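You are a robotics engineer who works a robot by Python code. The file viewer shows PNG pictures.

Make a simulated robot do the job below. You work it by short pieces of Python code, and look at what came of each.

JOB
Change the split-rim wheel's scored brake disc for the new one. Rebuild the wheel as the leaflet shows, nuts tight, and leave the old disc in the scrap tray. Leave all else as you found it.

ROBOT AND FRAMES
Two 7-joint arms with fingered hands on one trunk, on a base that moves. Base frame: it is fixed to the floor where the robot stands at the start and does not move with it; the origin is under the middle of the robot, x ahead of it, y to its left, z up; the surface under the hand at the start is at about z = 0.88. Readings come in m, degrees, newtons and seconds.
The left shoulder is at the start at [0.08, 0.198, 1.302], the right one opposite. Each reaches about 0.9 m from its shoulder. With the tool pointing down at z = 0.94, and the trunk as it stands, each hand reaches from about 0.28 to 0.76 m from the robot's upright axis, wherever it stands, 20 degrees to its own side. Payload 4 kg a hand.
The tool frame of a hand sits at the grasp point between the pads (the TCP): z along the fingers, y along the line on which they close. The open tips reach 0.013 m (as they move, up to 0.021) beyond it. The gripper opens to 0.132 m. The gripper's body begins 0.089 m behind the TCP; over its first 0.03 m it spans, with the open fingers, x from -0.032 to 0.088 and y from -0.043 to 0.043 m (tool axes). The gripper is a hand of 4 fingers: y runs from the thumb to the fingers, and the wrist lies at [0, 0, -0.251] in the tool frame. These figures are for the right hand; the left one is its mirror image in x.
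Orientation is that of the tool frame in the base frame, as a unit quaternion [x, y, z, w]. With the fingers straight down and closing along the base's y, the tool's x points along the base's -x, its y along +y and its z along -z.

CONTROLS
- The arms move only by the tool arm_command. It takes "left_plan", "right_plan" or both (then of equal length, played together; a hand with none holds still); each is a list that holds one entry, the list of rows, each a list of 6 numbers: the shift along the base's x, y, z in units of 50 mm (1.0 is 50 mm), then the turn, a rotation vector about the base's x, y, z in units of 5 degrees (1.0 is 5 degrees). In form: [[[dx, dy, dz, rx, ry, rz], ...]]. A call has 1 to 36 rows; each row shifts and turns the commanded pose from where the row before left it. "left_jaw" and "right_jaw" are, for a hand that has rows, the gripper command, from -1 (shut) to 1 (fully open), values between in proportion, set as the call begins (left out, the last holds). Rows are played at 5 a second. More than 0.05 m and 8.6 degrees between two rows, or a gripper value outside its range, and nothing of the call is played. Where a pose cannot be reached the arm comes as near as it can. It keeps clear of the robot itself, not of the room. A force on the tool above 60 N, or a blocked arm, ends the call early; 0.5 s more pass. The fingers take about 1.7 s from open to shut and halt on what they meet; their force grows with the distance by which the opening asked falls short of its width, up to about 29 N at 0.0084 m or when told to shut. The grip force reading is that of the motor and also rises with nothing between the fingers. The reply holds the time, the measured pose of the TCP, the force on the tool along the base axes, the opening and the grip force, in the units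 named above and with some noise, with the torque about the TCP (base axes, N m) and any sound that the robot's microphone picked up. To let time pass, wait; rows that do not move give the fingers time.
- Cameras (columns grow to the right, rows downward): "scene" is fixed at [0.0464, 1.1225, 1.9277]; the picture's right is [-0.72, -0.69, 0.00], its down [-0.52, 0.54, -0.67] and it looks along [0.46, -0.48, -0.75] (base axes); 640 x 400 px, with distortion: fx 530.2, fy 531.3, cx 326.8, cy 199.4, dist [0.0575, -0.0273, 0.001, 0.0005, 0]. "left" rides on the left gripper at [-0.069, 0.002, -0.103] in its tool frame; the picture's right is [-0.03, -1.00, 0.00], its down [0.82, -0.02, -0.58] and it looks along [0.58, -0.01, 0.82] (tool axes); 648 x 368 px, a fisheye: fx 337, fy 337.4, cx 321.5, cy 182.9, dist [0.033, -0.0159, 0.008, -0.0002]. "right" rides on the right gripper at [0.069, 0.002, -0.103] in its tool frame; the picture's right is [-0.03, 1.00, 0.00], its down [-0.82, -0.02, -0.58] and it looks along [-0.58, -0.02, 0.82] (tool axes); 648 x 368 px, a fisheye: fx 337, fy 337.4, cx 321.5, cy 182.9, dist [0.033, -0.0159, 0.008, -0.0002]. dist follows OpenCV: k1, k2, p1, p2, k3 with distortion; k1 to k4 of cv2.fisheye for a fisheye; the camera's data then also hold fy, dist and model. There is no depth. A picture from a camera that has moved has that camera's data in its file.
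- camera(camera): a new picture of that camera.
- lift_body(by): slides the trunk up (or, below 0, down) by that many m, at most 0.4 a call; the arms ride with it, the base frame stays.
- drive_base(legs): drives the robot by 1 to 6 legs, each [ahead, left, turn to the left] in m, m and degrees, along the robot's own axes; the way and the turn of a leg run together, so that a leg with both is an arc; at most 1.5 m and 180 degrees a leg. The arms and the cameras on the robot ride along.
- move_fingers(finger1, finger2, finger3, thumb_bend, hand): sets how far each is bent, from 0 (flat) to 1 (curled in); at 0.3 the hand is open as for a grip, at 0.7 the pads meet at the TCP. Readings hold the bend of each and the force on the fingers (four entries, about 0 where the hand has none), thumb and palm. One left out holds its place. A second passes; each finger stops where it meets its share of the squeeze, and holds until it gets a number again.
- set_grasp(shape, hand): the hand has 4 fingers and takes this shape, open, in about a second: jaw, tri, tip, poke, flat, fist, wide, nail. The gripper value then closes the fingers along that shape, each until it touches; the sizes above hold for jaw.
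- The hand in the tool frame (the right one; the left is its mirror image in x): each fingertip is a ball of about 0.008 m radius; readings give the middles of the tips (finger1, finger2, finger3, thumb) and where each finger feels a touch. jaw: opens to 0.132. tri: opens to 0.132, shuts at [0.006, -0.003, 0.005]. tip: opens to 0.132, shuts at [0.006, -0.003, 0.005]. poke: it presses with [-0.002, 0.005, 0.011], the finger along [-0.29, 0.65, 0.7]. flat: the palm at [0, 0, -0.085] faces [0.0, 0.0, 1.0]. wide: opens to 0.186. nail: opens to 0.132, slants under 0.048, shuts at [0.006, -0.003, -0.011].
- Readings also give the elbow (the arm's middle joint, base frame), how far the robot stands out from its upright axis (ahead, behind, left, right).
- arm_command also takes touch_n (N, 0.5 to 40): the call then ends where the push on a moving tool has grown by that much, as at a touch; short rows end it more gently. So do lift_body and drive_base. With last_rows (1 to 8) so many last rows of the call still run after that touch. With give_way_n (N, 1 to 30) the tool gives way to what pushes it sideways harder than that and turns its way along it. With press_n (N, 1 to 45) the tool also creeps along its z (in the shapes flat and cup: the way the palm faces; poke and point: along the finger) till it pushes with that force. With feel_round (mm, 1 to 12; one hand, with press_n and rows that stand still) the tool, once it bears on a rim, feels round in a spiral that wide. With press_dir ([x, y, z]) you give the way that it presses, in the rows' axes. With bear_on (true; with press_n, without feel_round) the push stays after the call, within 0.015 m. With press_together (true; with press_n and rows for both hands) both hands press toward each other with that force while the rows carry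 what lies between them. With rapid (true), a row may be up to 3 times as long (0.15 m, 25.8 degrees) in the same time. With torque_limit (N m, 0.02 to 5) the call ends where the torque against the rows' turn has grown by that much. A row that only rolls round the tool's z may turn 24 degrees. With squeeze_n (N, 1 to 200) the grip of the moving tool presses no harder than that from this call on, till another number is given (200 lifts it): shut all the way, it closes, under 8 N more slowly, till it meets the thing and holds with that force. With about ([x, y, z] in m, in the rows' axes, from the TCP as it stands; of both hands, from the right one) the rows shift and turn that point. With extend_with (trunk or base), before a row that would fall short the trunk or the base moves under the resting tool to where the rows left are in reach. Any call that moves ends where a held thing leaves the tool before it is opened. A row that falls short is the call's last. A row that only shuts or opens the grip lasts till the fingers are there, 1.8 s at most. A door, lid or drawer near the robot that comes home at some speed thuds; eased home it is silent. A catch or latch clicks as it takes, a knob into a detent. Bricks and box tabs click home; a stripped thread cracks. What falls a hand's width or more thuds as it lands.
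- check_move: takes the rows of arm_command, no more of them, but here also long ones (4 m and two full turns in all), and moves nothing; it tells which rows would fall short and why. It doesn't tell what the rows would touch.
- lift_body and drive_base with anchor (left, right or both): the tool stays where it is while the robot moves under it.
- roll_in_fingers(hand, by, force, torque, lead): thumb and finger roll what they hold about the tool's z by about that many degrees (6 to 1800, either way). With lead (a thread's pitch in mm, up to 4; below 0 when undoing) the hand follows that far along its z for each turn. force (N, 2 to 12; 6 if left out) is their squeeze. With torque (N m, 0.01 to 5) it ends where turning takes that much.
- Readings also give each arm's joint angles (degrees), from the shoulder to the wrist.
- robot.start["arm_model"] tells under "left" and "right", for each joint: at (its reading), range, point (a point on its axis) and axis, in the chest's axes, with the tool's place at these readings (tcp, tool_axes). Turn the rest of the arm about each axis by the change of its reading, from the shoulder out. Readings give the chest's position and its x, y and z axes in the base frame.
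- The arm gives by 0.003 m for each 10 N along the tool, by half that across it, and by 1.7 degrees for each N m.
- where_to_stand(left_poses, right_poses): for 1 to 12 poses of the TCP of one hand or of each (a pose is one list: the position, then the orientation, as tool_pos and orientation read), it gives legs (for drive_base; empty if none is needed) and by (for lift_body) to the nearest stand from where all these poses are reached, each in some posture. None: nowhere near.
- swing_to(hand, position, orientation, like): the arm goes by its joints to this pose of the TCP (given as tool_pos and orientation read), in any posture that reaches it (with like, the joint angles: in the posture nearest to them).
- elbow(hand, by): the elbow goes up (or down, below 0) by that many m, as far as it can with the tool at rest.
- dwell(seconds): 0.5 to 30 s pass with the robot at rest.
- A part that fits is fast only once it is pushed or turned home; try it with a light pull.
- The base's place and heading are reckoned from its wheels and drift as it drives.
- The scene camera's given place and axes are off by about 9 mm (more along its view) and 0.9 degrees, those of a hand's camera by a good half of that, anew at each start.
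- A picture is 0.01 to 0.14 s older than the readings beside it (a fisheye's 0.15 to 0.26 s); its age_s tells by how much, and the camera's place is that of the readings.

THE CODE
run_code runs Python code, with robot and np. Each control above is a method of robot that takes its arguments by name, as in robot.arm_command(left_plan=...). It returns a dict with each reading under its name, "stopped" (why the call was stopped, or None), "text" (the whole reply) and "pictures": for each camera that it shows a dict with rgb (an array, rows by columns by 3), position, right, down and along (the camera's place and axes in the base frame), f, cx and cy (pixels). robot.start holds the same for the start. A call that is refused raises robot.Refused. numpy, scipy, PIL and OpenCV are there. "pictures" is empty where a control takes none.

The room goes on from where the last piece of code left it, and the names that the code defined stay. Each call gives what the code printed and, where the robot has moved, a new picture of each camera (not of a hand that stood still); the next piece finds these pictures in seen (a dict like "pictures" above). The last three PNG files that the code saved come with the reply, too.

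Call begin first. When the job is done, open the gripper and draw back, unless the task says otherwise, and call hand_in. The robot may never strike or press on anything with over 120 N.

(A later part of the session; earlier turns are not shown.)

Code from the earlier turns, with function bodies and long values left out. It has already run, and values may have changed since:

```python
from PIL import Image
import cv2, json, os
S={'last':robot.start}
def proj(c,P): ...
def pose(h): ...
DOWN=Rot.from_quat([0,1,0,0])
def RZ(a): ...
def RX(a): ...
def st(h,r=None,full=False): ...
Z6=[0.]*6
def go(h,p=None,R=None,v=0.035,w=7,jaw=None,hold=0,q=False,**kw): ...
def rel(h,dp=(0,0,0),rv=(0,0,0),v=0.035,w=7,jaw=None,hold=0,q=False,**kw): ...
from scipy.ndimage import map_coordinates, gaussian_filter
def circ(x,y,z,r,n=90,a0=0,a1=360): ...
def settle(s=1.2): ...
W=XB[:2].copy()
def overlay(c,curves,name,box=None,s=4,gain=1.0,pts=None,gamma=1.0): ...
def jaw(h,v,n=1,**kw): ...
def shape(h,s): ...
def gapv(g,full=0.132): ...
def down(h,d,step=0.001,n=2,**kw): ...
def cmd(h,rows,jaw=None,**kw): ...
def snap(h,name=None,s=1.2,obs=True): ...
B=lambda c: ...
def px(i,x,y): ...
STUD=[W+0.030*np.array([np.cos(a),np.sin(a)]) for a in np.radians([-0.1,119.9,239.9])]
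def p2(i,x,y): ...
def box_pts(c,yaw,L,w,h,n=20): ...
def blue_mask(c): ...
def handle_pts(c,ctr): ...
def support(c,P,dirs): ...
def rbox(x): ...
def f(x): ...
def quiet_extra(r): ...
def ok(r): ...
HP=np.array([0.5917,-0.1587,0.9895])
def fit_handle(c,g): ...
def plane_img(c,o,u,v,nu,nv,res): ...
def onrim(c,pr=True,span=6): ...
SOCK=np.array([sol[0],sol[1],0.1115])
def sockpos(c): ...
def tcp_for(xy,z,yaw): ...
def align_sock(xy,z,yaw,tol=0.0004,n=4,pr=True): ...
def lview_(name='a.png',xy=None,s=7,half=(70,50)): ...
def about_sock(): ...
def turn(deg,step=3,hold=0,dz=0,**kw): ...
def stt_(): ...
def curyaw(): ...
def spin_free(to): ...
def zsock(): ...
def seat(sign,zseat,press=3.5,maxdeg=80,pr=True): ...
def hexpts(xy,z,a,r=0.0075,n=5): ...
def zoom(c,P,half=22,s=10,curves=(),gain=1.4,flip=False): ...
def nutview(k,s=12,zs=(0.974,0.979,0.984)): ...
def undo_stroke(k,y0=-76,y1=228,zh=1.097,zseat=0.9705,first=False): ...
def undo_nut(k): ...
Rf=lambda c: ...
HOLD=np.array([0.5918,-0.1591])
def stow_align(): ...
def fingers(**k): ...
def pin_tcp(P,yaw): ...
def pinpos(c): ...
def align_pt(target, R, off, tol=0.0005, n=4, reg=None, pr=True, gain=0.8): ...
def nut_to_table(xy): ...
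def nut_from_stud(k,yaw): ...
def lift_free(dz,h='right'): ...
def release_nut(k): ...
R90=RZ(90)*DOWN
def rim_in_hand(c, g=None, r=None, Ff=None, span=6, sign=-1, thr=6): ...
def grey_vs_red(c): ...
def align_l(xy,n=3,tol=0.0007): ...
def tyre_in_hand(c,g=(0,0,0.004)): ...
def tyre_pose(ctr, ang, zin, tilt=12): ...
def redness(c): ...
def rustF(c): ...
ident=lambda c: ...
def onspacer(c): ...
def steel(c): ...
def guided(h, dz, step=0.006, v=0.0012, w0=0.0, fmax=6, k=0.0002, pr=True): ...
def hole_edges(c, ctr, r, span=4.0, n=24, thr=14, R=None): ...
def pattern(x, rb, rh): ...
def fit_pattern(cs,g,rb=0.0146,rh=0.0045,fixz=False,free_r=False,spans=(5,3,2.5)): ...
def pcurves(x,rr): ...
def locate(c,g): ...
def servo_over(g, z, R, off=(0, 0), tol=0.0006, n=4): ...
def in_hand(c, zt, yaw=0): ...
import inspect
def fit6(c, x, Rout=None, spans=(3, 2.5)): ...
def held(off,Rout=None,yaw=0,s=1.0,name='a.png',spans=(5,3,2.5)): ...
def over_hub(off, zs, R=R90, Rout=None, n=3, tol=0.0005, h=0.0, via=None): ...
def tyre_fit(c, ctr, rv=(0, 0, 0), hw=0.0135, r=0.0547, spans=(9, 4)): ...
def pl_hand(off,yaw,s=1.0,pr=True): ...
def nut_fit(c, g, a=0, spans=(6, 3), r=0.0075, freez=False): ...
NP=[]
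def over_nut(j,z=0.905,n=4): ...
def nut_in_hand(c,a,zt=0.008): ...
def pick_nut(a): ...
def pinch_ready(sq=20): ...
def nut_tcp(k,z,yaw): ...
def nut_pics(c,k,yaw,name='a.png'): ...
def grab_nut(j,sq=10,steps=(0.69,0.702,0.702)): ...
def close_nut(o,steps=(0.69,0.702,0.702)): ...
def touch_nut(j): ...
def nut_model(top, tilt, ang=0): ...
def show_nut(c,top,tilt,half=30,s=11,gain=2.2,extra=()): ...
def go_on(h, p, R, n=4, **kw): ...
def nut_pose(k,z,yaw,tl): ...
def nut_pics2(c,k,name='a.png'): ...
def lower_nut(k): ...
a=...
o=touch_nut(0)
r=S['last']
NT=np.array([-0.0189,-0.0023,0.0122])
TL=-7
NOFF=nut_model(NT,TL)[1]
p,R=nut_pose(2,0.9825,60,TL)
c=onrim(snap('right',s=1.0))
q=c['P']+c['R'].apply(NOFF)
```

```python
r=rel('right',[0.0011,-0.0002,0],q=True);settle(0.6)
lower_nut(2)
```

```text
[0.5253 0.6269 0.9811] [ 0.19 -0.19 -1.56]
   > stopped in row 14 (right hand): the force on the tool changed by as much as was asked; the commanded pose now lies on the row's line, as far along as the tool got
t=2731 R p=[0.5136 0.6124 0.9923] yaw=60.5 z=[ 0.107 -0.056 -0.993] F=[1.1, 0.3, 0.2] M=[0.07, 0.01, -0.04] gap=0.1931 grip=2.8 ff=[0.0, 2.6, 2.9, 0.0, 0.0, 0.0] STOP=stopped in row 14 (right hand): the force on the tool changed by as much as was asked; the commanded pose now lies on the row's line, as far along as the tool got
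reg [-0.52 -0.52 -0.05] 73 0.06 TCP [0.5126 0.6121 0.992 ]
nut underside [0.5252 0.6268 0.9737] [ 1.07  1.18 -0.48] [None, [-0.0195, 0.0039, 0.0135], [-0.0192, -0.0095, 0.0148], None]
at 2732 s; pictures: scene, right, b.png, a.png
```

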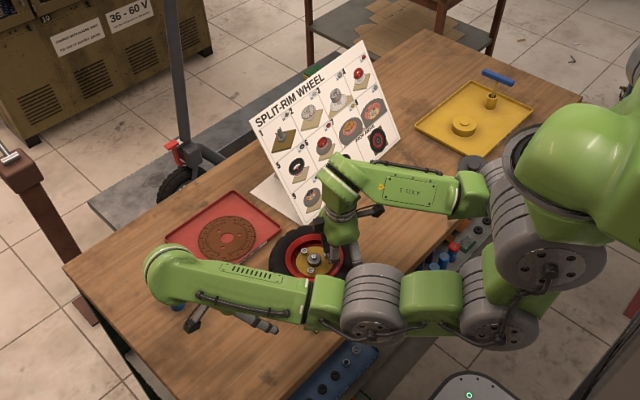

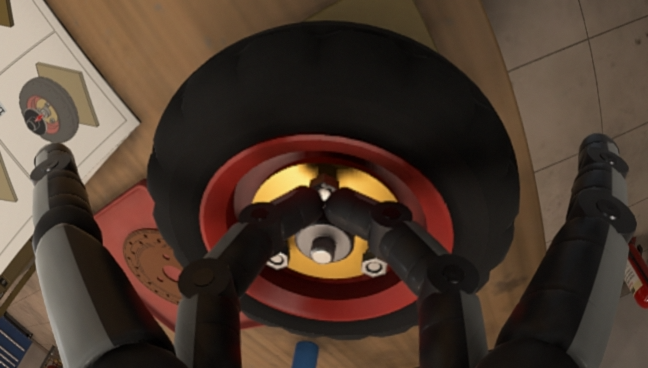

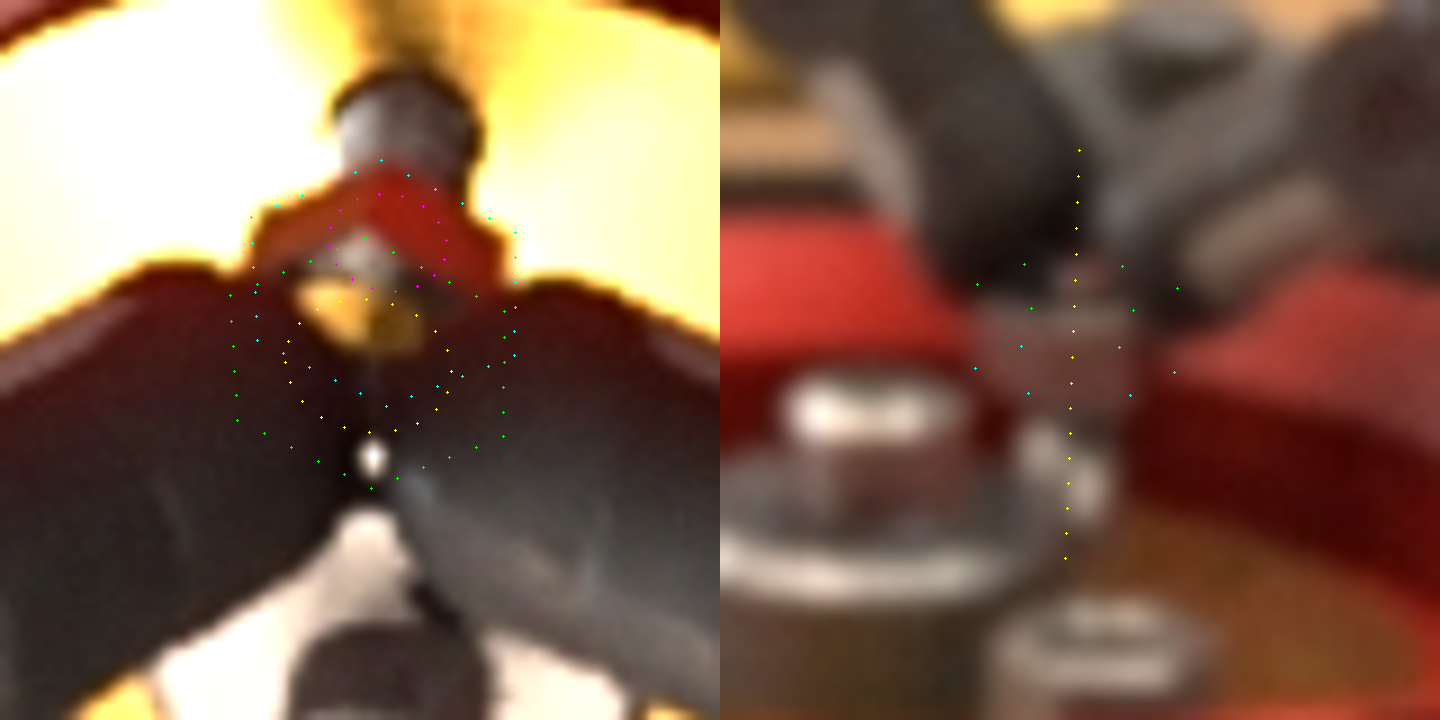

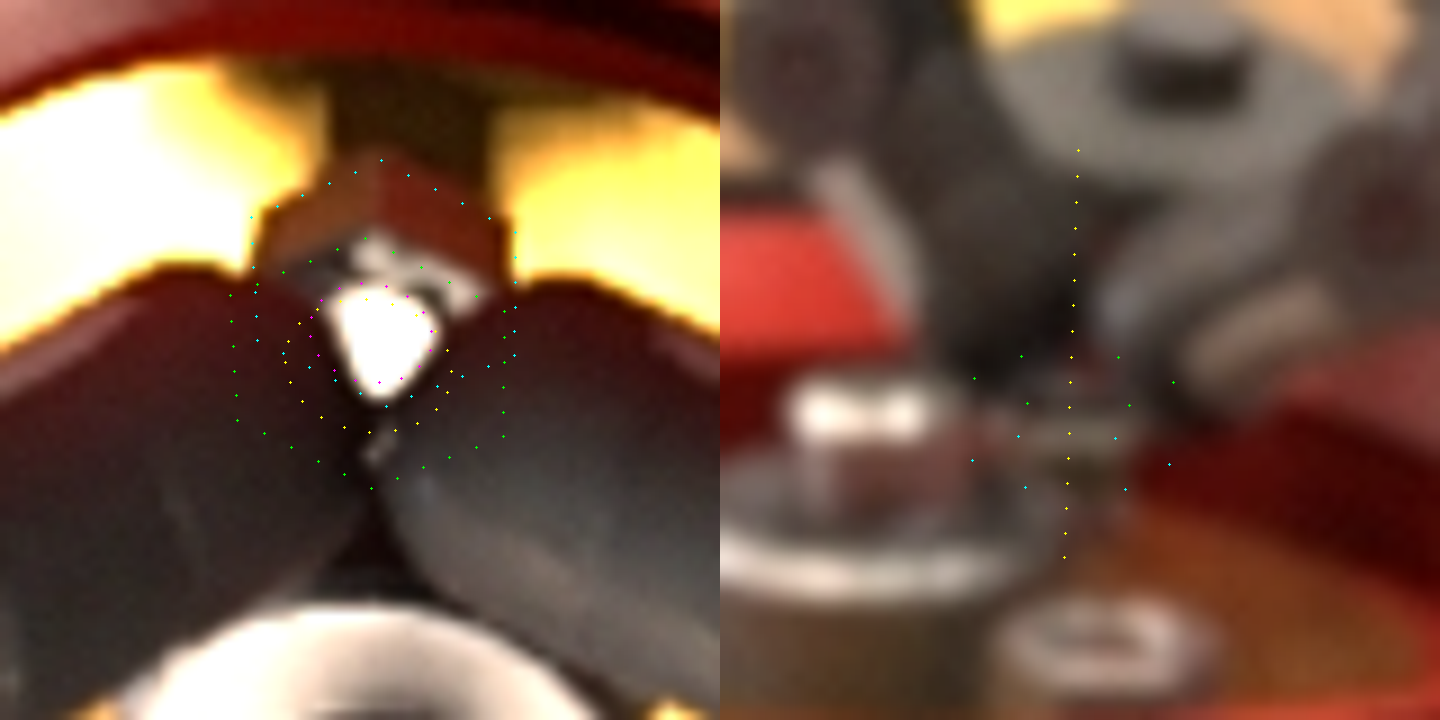

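```python
fingers(finger2=0.655,finger3=0.655);r=settle(0.6);st('right')
lift_free(0.012)
ok(rel('right',(0,0,1.05-pose('right')[0][2]),v=0.006,q=True))
ok(go('right',[0.5405,0.63,1.05],R90,q=True))
jaw('right',None,1,squeeze_n=200);shape('right','jaw');jaw('right',1,2)
ok(go('right',[0.5405,0.635,1.02],R90,v=0.01,q=True))
c=onrim(snap('right','nuts_on',s=1.0))
def nuts_check(c,z=0.979,name='a.png'):
    ims=[]
    for k in range(3):
        ims.append(zoom(c,[*STUD[k],0.977],24,10,gain=1.2,curves=[hexpts(STUD[k],z,0),circ(*STUD[k],0.9774,0.003,16)]))
    Image.fromarray(np.hstack(ims)).save(name)
nuts_check(c)
Image.fromarray(np.hstack([nutview(k) for k in range(3)])).save('b.png')
```

```text
[0.0, 0.66, 0.65, 0.17] [[0.0182, 0.104, -0.0127], [-0.0184, 0.0148, 0.0058], [-0.0184, -0.0163, 0.0049], [0.0178, -0.104, -0.0137]] [0.1, 0.0, 0.1, 0.0, 0.1, 0.0] 0.193
t=2734 R p=[0.5134 0.6121 0.9924] yaw=60.5 z=[ 0.107 -0.056 -0.993] F=[-0.1, 0.1, 0.8] M=[-0.01, 0.01, 0.01] gap=0.1931 grip=0.1 ff=[0.0, 0.0, 0.0, 0.1, 0.0, 0.0]
reg [-0.22  0.43 -0.59] 90 0.058 TCP [0.5398 0.6347 1.0197]
at 2742 s; pictures: scene, right, a.png, b.png
```

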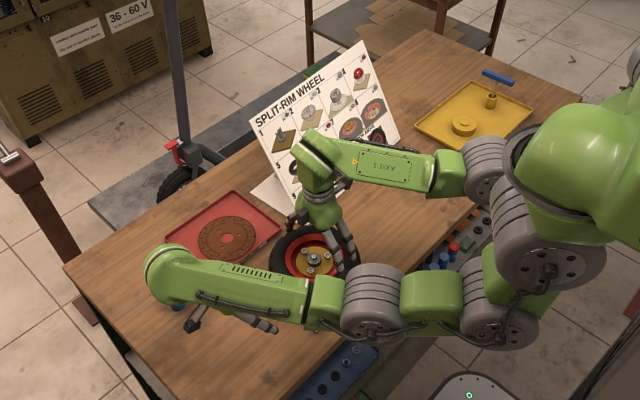

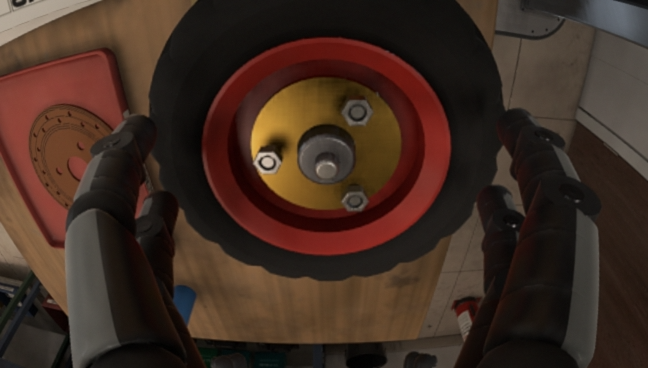

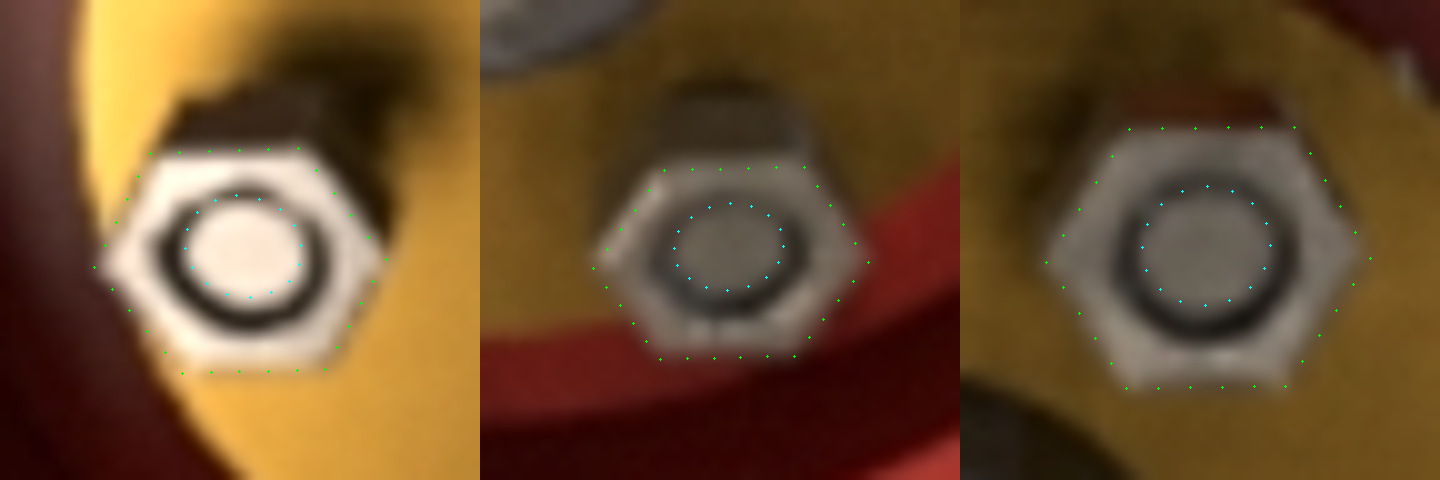

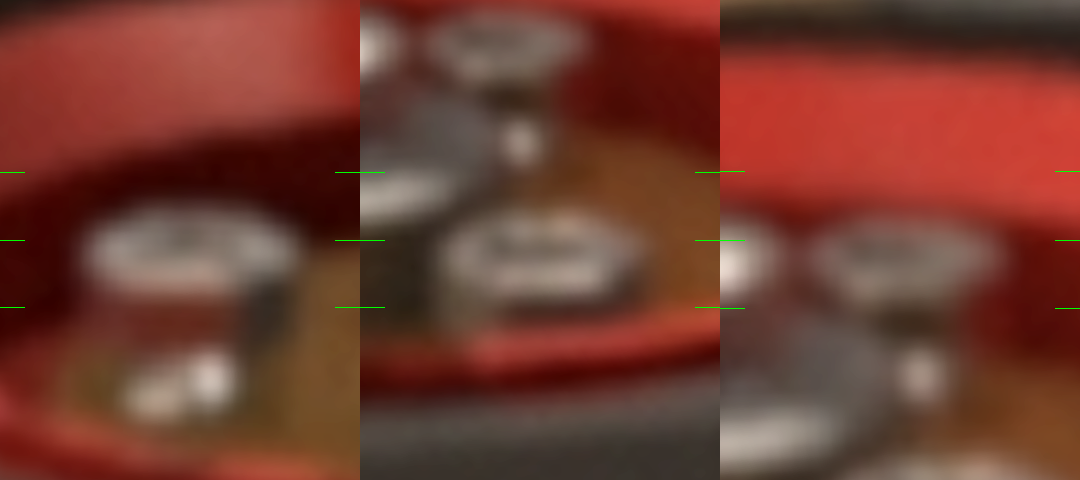

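```python
print(HP,HOLD,SOCK)
ok(go('right',[0.55,0.55,1.06],R90,q=True))
jaw('right',gapv(0.05),1,squeeze_n=200)
ok(go('right',[0.57,0.3,1.06],DOWN,q=True))
ok(go('right',[0.585,-0.12,1.06],DOWN,q=True))
ok(go('right',[0.5917,-0.1592,1.035],DOWN,v=0.015,q=True))
c=snap('right','wr1',s=1.2);st('right')
y,sd=fit_handle(c,[0.5917,-0.1592,0.9895,2]);print(y,sd,c['P'])
overlay(c,[rbox(np.r_[y[0],y[1],0.9895,y[2],0.099,0.0155,0.016])],'a.png',None,2.2)
```

```text
[ 0.5917 -0.1587  0.9895] [ 0.5918 -0.1591] [ 0.001  -0.0007  0.1107]
t=2755 R p=[ 0.5908 -0.1584  1.0352] yaw=0.5 z=[-0.004  0.002 -1.   ] F=[-0.2, -0.7, 0.5] M=[0.0, -0.03, 0.03] gap=0.0507 grip=0.1 ff=[0.0, 0.1, 0.1, 0.1, 0.1, 0.0]
[ 0.5915 -0.1599  1.8465] 0.8683528386692134 [ 0.5912 -0.1585  1.0351]
at 2755 s; pictures: scene, right, a.png
```

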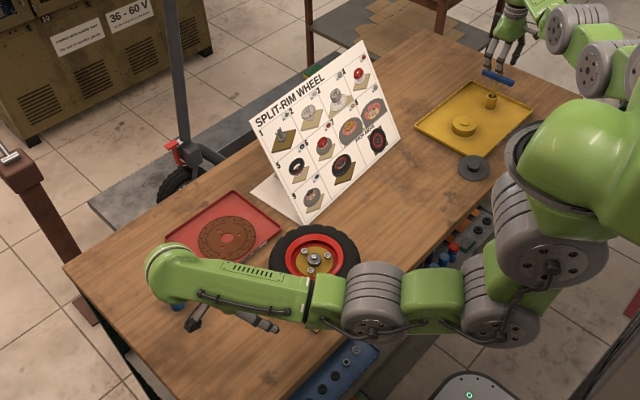

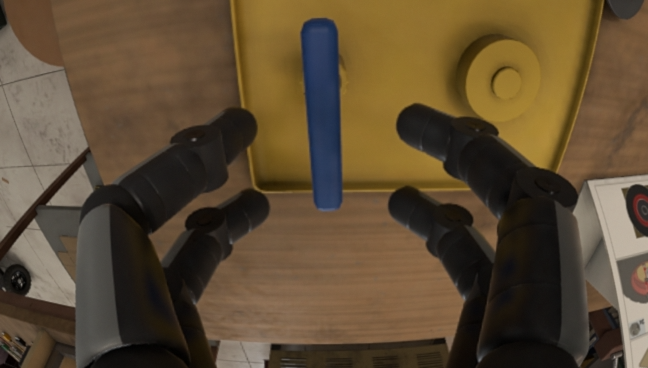

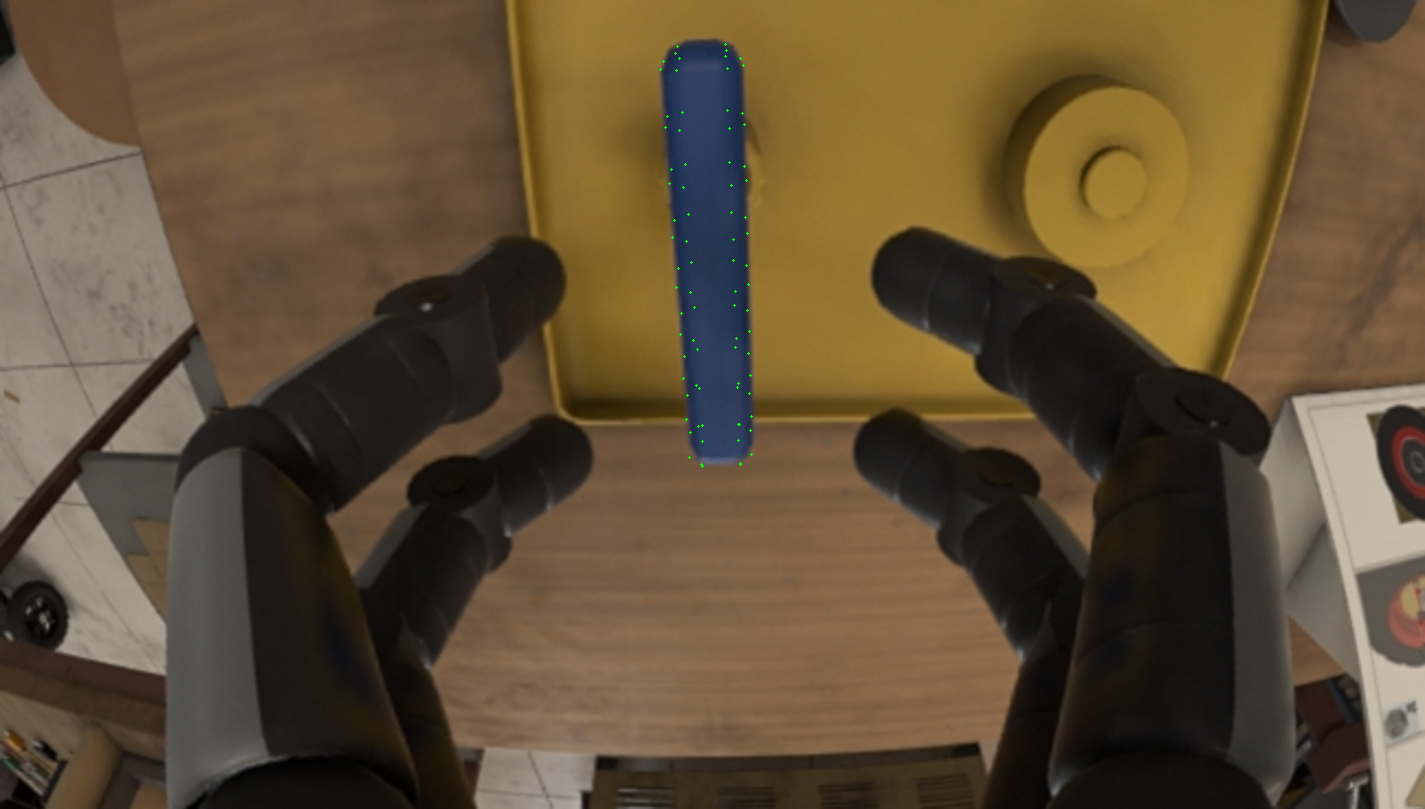

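```python
RW=RZ(1.8)*DOWN
ok(go('right',[0.5915,-0.1599,1.012],RW,v=0.006,q=True))
for i in range(3):
    c=snap('right',s=1.0);e=np.array([0.5916,-0.1597])-c['P'][:2];print((e*1000).round(2),c['P'],c['R'].as_matrix()[:,2])
    if np.linalg.norm(e)<0.0007 or i==2: break
    ok(rel('right',[*(e*0.7),0],q=True))
ok(rel('right',(0,0,0.9955-c['P'][2]),v=0.004,touch_n=3,q=True));settle(0.5)
r=jaw('right',-1,4,squeeze_n=200);r=settle(0.8);st('right',full=True);print(r['right_mean force'],r.get('right_touch'))
g=guided('right',0.045,step=0.009,v=0.002,w0=-1.0,fmax=4)
c=snap('right','wr_held',s=0.8);st('right')
```

```text
[0.32 0.71] [ 0.5913 -0.1604  1.0106] [-0.0024 -0.0017 -1.    ]
[0.08 0.56] [ 0.5915 -0.1603  1.0106] [-0.0024 -0.0017 -1.    ]
t=2764 R p=[ 0.5909 -0.1604  0.9943] yaw=1.7 z=[ 0.  0. -1.] F=[0.1, 0.6, 0.8] M=[0.06, -0.03, 0.02] gap=0.0142 grip=28.9 ff=[25.3, 25.6, 24.4, 0.0, 26.5, 0.0] q=[42.6, 63.4, 1.4, 20.4, 148.0, 102.7, 13.0] elb=[0.369, 0.0468, 1.3109] tips=[[0.0178, 0.0129, 0.0041], [-0.0174, 0.0122, 0.0037], [-0.0186, -0.0135, 0.0038], [0.0176, -0.0118, 0.0041]] bend=[0.68, 0.68, 0.67, 0.66]
[0.26, -0.05, 0.03] [[0.0187, 0.008, 0.0041], [-0.0182, 0.0071, 0.0039], [-0.0186, -0.0091, 0.0041], [0.0191, -0.0084, 0.0038]]
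  z [0.5917, -0.1594, 1.005] F [-0.61 -0.13 -1.6 ] M [0.01, -0.01, 0.03] [0.0045, 0.0043, 0.0036, 0.004]
  z [0.5923, -0.1592, 1.0142] F [-0.67  0.25 -1.36] M [0.03, 0.06, 0.01] [0.0047, 0.004, 0.0042, 0.0036]
  z [0.5913, -0.1596, 1.0231] F [-0.32  0.18 -1.32] M [0.05, -0.01, -0.01] [0.0036, 0.0044, 0.0045, 0.0048]
  z [0.5924, -0.1582, 1.0332] F [-0.32  0.26 -1.41] M [-0.02, 0.05, -0.02] [0.0038, 0.0046, 0.004, 0.0041]
  z [0.5925, -0.1597, 1.0411] F [ 0.17  0.19 -1.46] M [-0.01, -0.01, 0.01] [0.0034, 0.0036, 0.0042, 0.0039]
t=2774 R p=[ 0.5925 -0.1597  1.0411] yaw=1.7 z=[-0.002 -0.002 -1.   ] F=[-0.1, 0.2, -1.0] M=[0.03, 0.02, -0.01] gap=0.0143 grip=28.8 ff=[25.4, 25.7, 24.6, 0.0, 26.4, 0.0]
at 2774 s; pictures: scene, right
```

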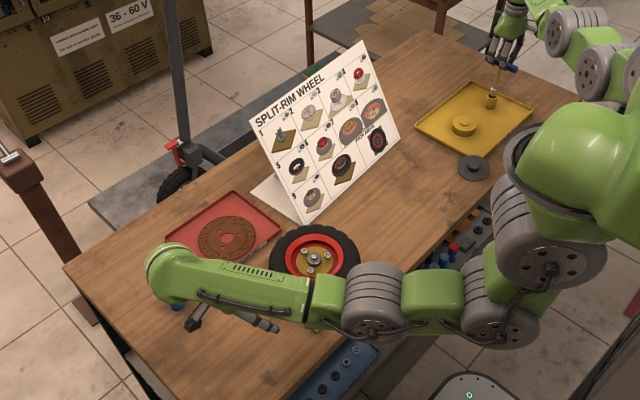

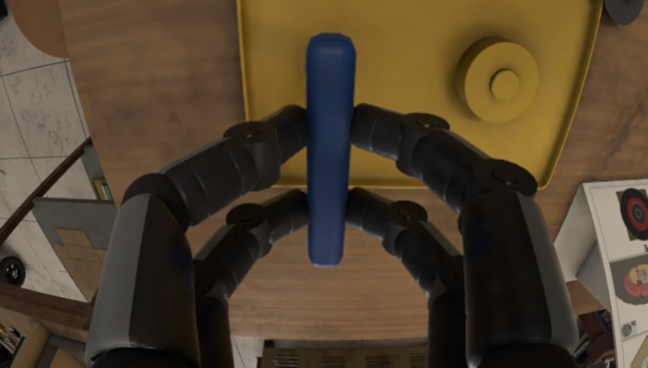

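```python
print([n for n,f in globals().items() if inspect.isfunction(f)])
ok(go('right',[0.58,-0.12,1.12],DOWN,v=0.02,q=True))
ok(go('right',[0.62,0.2,1.12],DOWN,q=True))
ok(go('right',[0.60,0.45,1.12],DOWN,q=True))
p,R=tcp_for(STUD[0],1.12,0);ok(go('right',p,R,q=True))
p,R=tcp_for(STUD[0],1.102,0);ok(go('right',p,R,v=0.006,touch_n=3,q=True))
c=onrim(snap('right',s=1.0));st('right',full=True)
cl=onrim(snap('left',s=0));o=sockpos(c);u,v=proj(cl,[o+[0,0,0.01]])[0]
im=overlay(cl,[np.array([o+[0,0,z] for z in np.arange(0,0.1,0.004)]),circ(*o,0.0095,24)],None,(u-50,v-50,u+50,v+90),7,gain=1.3)[::-1,::-1]
Image.fromarray(im).save('a.png')
```

```text
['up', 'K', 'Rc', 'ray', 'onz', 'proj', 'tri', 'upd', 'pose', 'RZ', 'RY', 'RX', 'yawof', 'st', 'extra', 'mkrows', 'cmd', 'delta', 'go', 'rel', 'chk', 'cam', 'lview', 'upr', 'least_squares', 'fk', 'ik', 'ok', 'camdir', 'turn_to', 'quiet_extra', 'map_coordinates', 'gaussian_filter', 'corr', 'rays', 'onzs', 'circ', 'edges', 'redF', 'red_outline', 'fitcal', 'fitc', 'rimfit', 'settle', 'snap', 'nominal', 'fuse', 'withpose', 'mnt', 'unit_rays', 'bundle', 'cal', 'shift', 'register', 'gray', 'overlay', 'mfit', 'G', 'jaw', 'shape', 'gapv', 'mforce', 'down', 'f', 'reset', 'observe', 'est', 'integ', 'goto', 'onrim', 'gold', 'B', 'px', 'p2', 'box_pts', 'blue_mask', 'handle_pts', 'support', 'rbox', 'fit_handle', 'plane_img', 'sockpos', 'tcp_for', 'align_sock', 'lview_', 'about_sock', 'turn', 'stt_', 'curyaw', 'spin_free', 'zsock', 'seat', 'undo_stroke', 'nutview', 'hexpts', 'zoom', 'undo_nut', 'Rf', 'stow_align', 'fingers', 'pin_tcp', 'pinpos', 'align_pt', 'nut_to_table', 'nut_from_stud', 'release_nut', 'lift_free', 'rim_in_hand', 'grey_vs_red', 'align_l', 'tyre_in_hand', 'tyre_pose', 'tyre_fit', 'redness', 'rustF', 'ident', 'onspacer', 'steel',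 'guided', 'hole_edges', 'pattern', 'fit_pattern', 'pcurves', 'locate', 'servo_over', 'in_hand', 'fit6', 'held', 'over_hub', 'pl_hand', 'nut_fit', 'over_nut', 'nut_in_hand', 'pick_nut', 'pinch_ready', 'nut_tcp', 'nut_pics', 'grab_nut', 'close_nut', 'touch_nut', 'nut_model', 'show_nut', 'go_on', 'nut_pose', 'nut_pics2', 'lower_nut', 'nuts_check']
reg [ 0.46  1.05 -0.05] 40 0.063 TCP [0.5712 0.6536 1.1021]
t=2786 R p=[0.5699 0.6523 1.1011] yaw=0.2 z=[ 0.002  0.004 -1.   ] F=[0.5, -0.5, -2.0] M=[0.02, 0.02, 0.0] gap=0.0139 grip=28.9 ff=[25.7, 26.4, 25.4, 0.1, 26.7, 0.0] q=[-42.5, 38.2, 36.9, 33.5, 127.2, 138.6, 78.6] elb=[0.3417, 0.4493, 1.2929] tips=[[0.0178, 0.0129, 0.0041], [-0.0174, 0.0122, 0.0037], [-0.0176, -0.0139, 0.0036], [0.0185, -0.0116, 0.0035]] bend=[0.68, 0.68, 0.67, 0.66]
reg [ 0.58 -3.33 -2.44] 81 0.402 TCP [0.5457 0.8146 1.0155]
at 2786 s; pictures: scene, right, a.png
```

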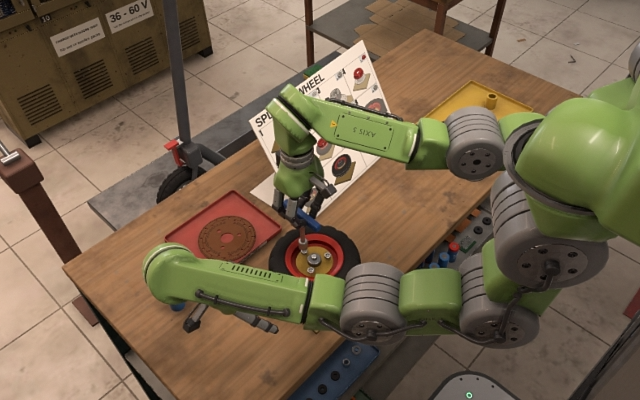

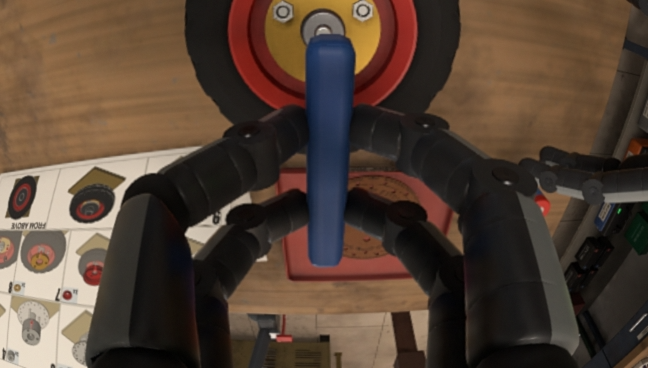

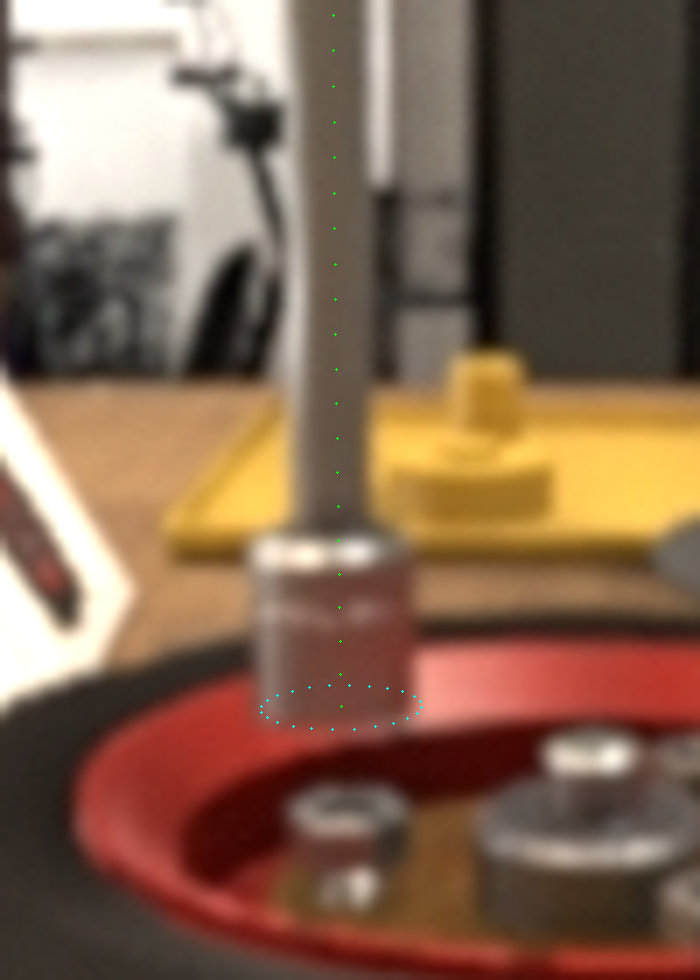

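```python
CL0=cl
def left_locked():
    # new left picture, with the pose of the reference picture shifted by the image drift of the still scene
    cn=snap('left',s=0);u,v=proj(CL0,[[*W,0.975]])[0];u=int(u);v=int(v)
    a=CL0['rgb'][v-45:v+8,u-110:u+5].astype(np.float32).mean(2);b=cn['rgb'][v-45:v+8,u-110:u+5].astype(np.float32).mean(2)
    M=np.eye(2,3,dtype=np.float32);_,M=cv2.findTransformECC(a,b,M,cv2.MOTION_TRANSLATION,(cv2.TERM_CRITERIA_EPS|cv2.TERM_CRITERIA_COUNT,60,1e-6),None,3)
    d=dict(CL0);d['rgb']=cn['rgb'];d['cx']=CL0['cx']+M[0,2];d['cy']=CL0['cy']+M[1,2];return d,M[:,2]
def sock_meas(c):
    cl,sh=left_locked();o=sockpos(c);d=o-cl['position'];d[2]=0;d/=np.linalg.norm(d);u=np.cross(d,[0,0,1]);ax=-c['R'].as_matrix()[:,2]
    s=np.arange(-0.016,0.01601,0.0001);img=cl['rgb'].astype(float);out=[]
    for z0,z1,r in ((0.002,0.016,0.0098),(0.024,0.034,0.0045)):
        G_=0
        for z in np.arange(z0,z1,0.001):
            q=proj(cl,o+ax*z+s[:,None]*u);v=np.stack([map_coordinates(img[...,k],[q[:,1],q[:,0]],order=1) for k in range(3)],1)
            G_=G_+np.linalg.norm(gaussian_filter(np.gradient(v,axis=0),(4,0)),axis=1)
        e=[]
        for sg in (-1,1):
            m=np.abs(s-sg*r)<0.0028;w=np.clip(G_[m]-0.6*G_[m].max(),0,None);e.append((s[m]*w).sum()/w.sum())
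        out+=[(e[0]+e[1])/2,(e[1]-e[0])/2]
    return u,np.array(out),sh
rows=[]
for yaw in (0,-60,60,120,180,225):
    spin_free(yaw);c=onrim(snap('right',s=1.0),pr=False);u,m,sh=sock_meas(c);rows.append((c['R'],u,m));print(yaw,(m*1000).round(2),sh.round(2),sockpos(c).round(4))
for j in (0,2):
    A=np.array([[R_.apply([1,0,0])@u,R_.apply([0,1,0])@u,1] for R_,u,m in rows]);b=np.array([m[j] for _,_,m in rows]);x=np.linalg.lstsq(A,b,rcond=None)[0];print((x*1000).round(2),((A@x-b)*1000).round(2))
```

```text
0 [-0.18  8.91 -0.62  4.22] [-0.01  0.02] [0.5704 0.6534 0.9913]
-60 [-0.14  9.29  0.    4.27] [-0.04 -0.04] [0.5692 0.6545 0.9913]
60 [0.11 9.35 0.67 4.09] [-0.01 -0.01] [0.5707 0.6533 0.9914]
120 [1.41 9.39 1.58 4.44] [ 0.03 -0.11] [0.5721 0.6535 0.9909]
180 [1.43 9.35 1.59 4.51] [-0.22  2.59] [0.5709 0.6549 0.9886]
225 [0.98 9.34 1.27 4.35] [-0.27  2.71] [0.5704 0.6547 0.991 ]
[-0.87  0.36  0.57] [-0.15  0.03  0.23 -0.17  0.04  0.03]
[-1.01  0.48  0.71] [ 0.27 -0.15 -0.18 -0.03  0.17 -0.08]
at 2804 s; pictures: scene, right
```

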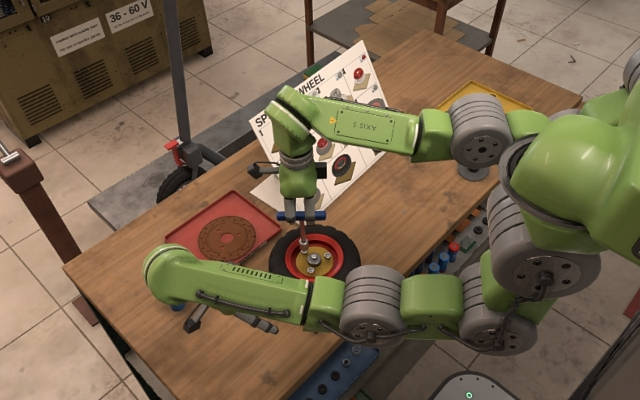

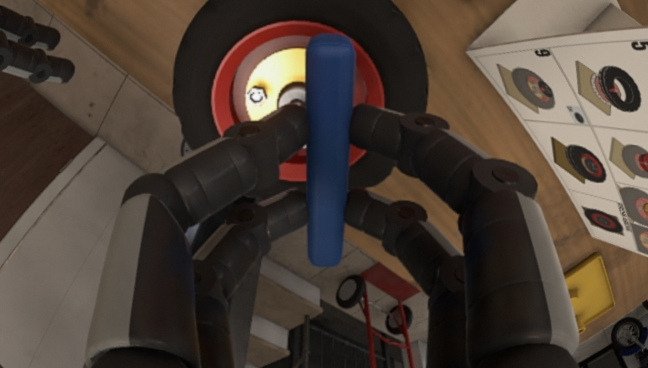

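```python
SOCK=np.array([0.00006,-0.0003,0.1105])
spin_free(210)
c=align_sock(STUD[0],1.095,210,tol=0.0005,n=4)
r=down('right',0.02,0.0008,2.5)
print('zsock',zsock(),'yaw',curyaw())
c=onrim(snap('right',s=0.6,obs=False));print(sockpos(c),c['F'])
lview_('a.png',xy=STUD[0],s=9,half=(60,50));
```

```text
sock err [ 0.78 -0.87] rot [-0.01  0.26 -0.23] z 1.095
  sock err [ 0.32 -0.33] rot [-0.18 -0.15 -0.02] z 1.0953
   > stopped in row 24 (right hand): the force on the tool changed by as much as was asked; the commanded pose now lies on the row's line, as far along as the tool got
t=2813 R p=[0.5706 0.6525 1.0797] yaw=-150.0 z=[-0.005  0.005 -1.   ] F=[0.0, 0.0, 0.7] M=[-0.01, 0.03, -0.01] gap=0.014 grip=29.3 ff=[25.8, 27.0, 25.3, 0.0, 27.5, 0.1] STOP=stopped in row 24 (right hand): the force on the tool changed by as much as was asked; the commanded pose now lies on the row's line, as far along as the tool got
zsock 0.9692000000000001 yaw 210.01782735331736
reg [ 0.22  0.16 -1.07] 52 0.074 TCP [0.5711 0.6528 1.0786]
[0.5708 0.6535 0.9681] [-0.11 -0.13  0.17]
at 2814 s; pictures: scene, right, a.png
```

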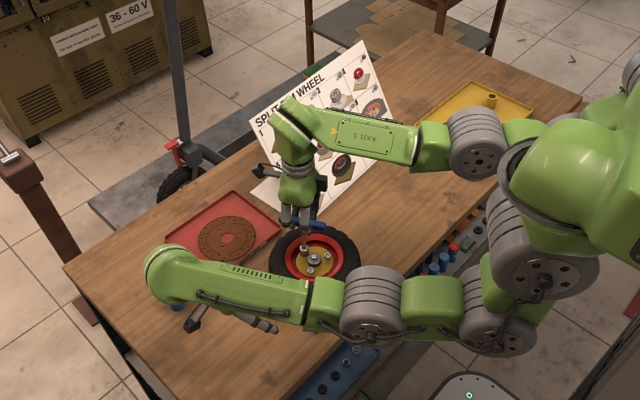

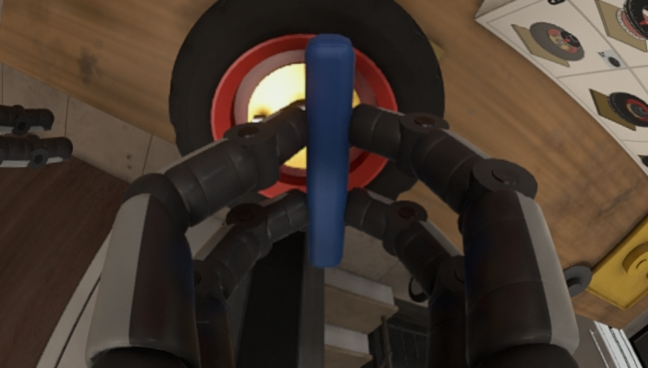

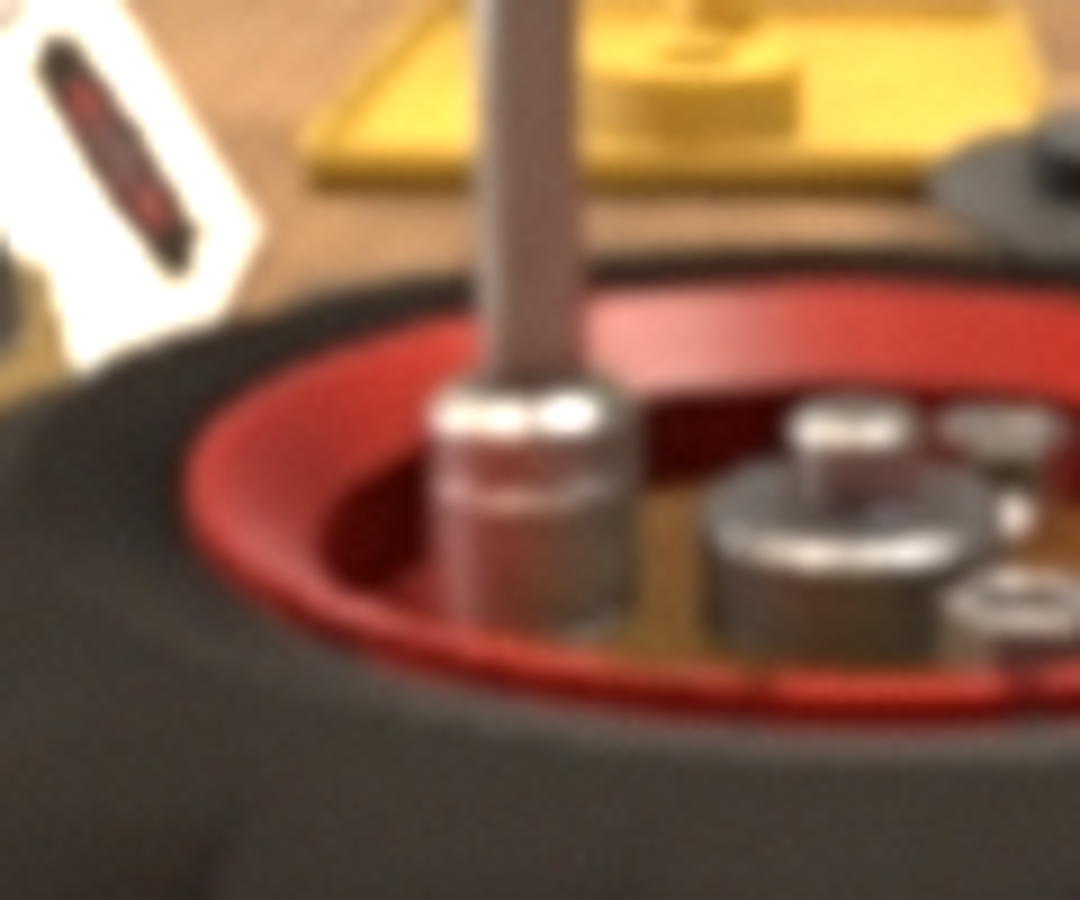

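```python
def mz(n=3):
    m=[]
    for i in range(n): m.append(robot.camera(camera='scene').get('right_moment',[0,0,np.nan])[2] if False else cmd('right',[Z6])['right_moment'][2])
    return float(np.mean(m))
def run_down(yend=-74,lim=0.2,chunk=96,step=8):
    log=[];ys=curyaw();hit=False
    while curyaw()>yend+1.5:
        r=turn(-min(chunk,curyaw()-yend),step,press_n=2.5,torque_limit=lim)
        log.append(f"{curyaw():.0f}:{r['right_moment'][2]}/{zsock():.4f}")
        if r['stopped']: log.append('STOP '+r['stopped'][:90]);hit=True;break
    print('   ',' '.join(log),r['right_wrist_force']);return ys-curyaw(),hit
def unseat(zh=1.098):
    turn(3,3,hold=1)
    return ok(rel('right',(0,0,zh-pose('right')[0][2]),v=0.003,hold=1,q=True))
TURN={0:0,1:0,2:0}
im0=None
d,hit=run_down();TURN[0]+=d;print(d,hit)
if not hit:
    unseat(1.104);settle(0.6);st('right')
    Image.fromarray(nutview(0)).resize((720,960)).save('a.png')
```

```text
114:0.01/0.9679 18:0.03/0.9691 -73:0.06/0.9680 [0.1, 1.0, 1.1]
283.5054207414344 False
t=2826 R p=[0.5701 0.6535 1.1033] yaw=-70.6 z=[-0.006 -0.001 -1.   ] F=[0.4, -0.2, -1.5] M=[0.0, -0.03, 0.0] gap=0.0143 grip=28.9 ff=[26.3, 26.5, 26.2, 0.0, 26.6, 0.0]
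at 2826 s; pictures: scene, right, a.png
```

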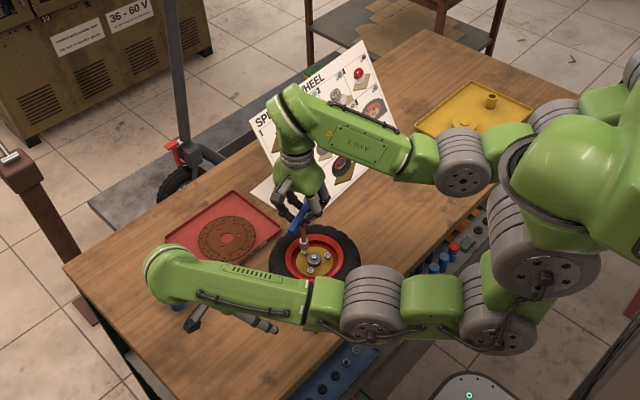

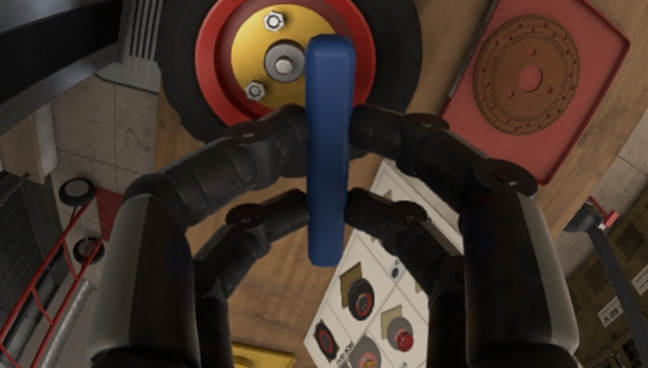

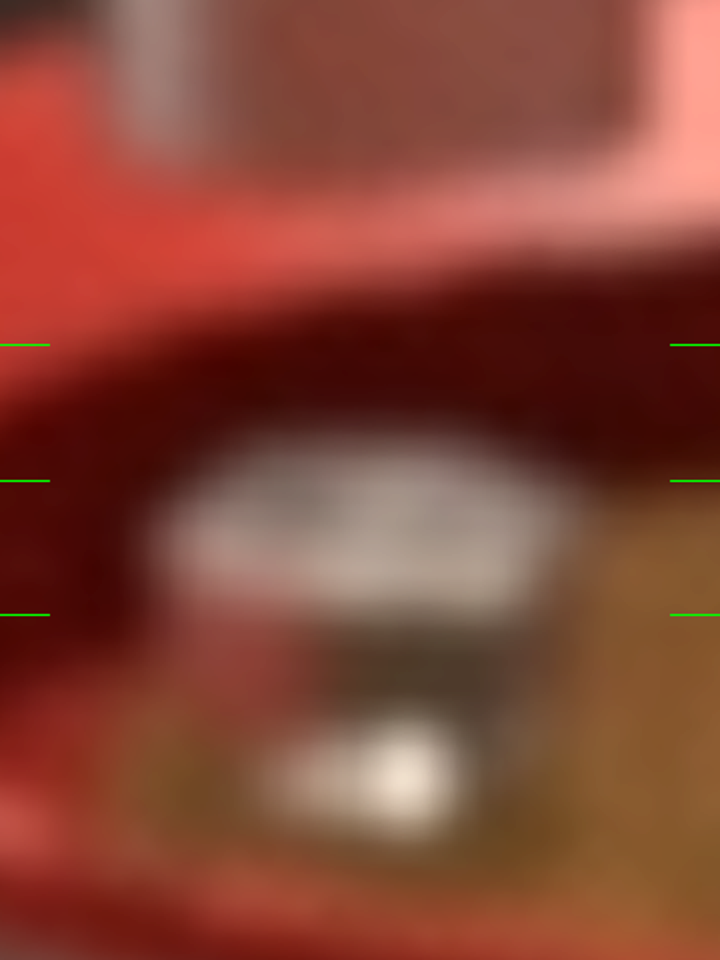

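```python
LASTY={0:-73.5}
def reseat(k,y0,zh=1.096):
    spin_free(y0);align_sock(STUD[k],zh,y0,tol=0.0006,n=4,pr=False)
    r=cmd('right',[[0,0,-0.0012/0.05,0,0,0]]*20,touch_n=2.5)
    z=zsock()
    if z>0.9705:
        print('   not down at first:',round(z,4))
        if not seat(-1,0.9705,maxdeg=72): raise RuntimeError('not seated')
    return curyaw()
def stroke(k,lim=0.17,**kw):
    y0=LASTY[k]+2
    while y0+60<=229: y0+=60
    reseat(k,y0)
    d,hit=run_down(lim=lim,**kw);TURN[k]+=d;LASTY[k]=curyaw();print(k,'turned',round(d),'total',round(TURN[k]),hit)
    if not hit: unseat(1.102)
    return hit
ims=[]
for i in range(3):
    hit=stroke(0)
    if hit: break
    ims.append(nutview(0))
Image.fromarray(np.hstack(ims)).save('a.png')
```

```text
> stopped in row 16 (right hand): the force on the tool changed by as much as was asked; the commanded pose now lies on the row's line, as far along as the tool got
    132:0.02/0.9676 37:0.03/0.9676 -59:-0.01/0.9681 -74:0.03/0.9679 [0.0, 1.0, -0.7]
0 turned 302 total 586 False
   > stopped in row 8 (right hand): the force on the tool changed by as much as was asked; the commanded pose now lies on the row's line, as far along as the tool got
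   not down at first: 0.9771
  seat: first z 0.9770, turned 72, now z 0.9763 yaw 156 F [1.1, -1.1, 0.3]
Traceback (most recent call last):
  File "code171", line 19, in <module>
    hit=stroke(0)
  File "code171", line 13, in stroke
    reseat(k,y0)
    ~~~~~~^^^^^^
  File "code171", line 8, in reseat
    if not seat(-1,0.9705,maxdeg=72): raise RuntimeError('not seated')
                                      ^^^^^^^^^^^^^^^^^^^^^^^^^^^^^^^^
RuntimeError: not seated
at 2882 s; pictures: scene, right
```

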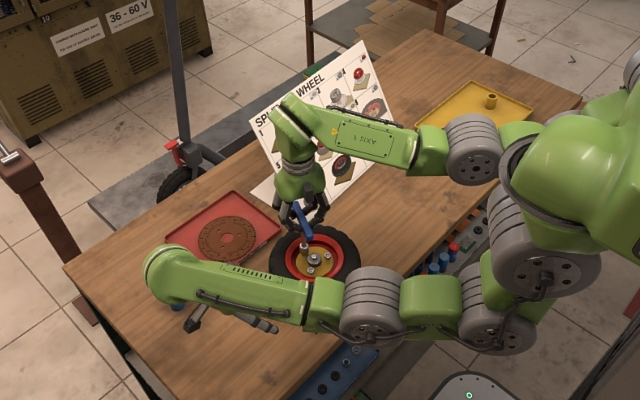

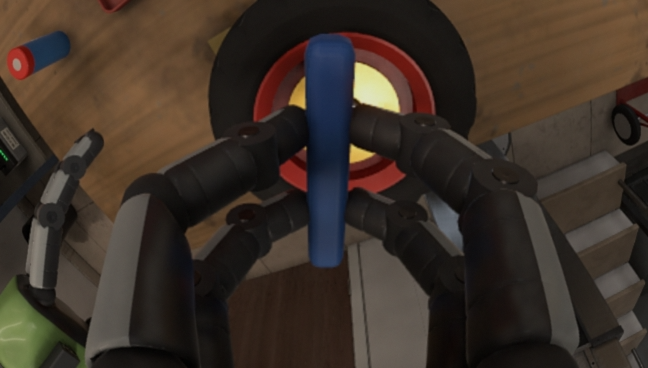

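```python
def nut_angle(c,k,z):
    # corner angle of a nut on its stud, from the six-fold harmonic of its bright/grey top face
    Bc=c['rgb'][...,2].astype(float);best=None
    a=np.radians(np.arange(0,360,3))
    def ring(r,o): q=proj(c,np.c_[o[0]+r*np.cos(a),o[1]+r*np.sin(a),np.full(len(a),z)]);return map_coordinates(Bc,[q[:,1],q[:,0]],order=1)
    v=sum(ring(r,STUD[k]) for r in (0.0066,0.0069,0.0072));h=(v*np.exp(6j*a)).sum();a0=np.degrees(np.angle(h))/6
    P,an,m,n=nut_fit(c,[*STUD[k],z],a0,spans=(3,2));return an%60,a0%60,m,n,P
def peek(k,z,zh=1.102,show=True):
    R=pose('right')[1];side=R.apply([0.012,0.028,0]);y=curyaw()
    p,R=tcp_for(STUD[k],zh,y);ok(go('right',p+[side[0],side[1],0],R,v=0.015,q=True))
    c=onrim(snap('right',s=0.8),pr=False);an,a0,m,n,P=nut_angle(c,k,z);print('   nut angle',round(an,1),round(a0,1),m,n,((P[:2]-STUD[k])*1000).round(2))
    return an,zoom(c,[*STUD[k],z],20,12,gain=1.2,curves=[hexpts(P[:2],z,an)])
ok(rel('right',(0,0,1.104-pose('right')[0][2]),v=0.003,hold=1,q=True))
spin_free(215)
an,im=peek(0,0.9765,1.104)
Image.fromarray(np.hstack([im,nutview(0)])).save('a.png')
```

```text
nut angle 34.8 33.1 0.135 25 [0.68 0.62]
at 2888 s; pictures: scene, right, a.png
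```

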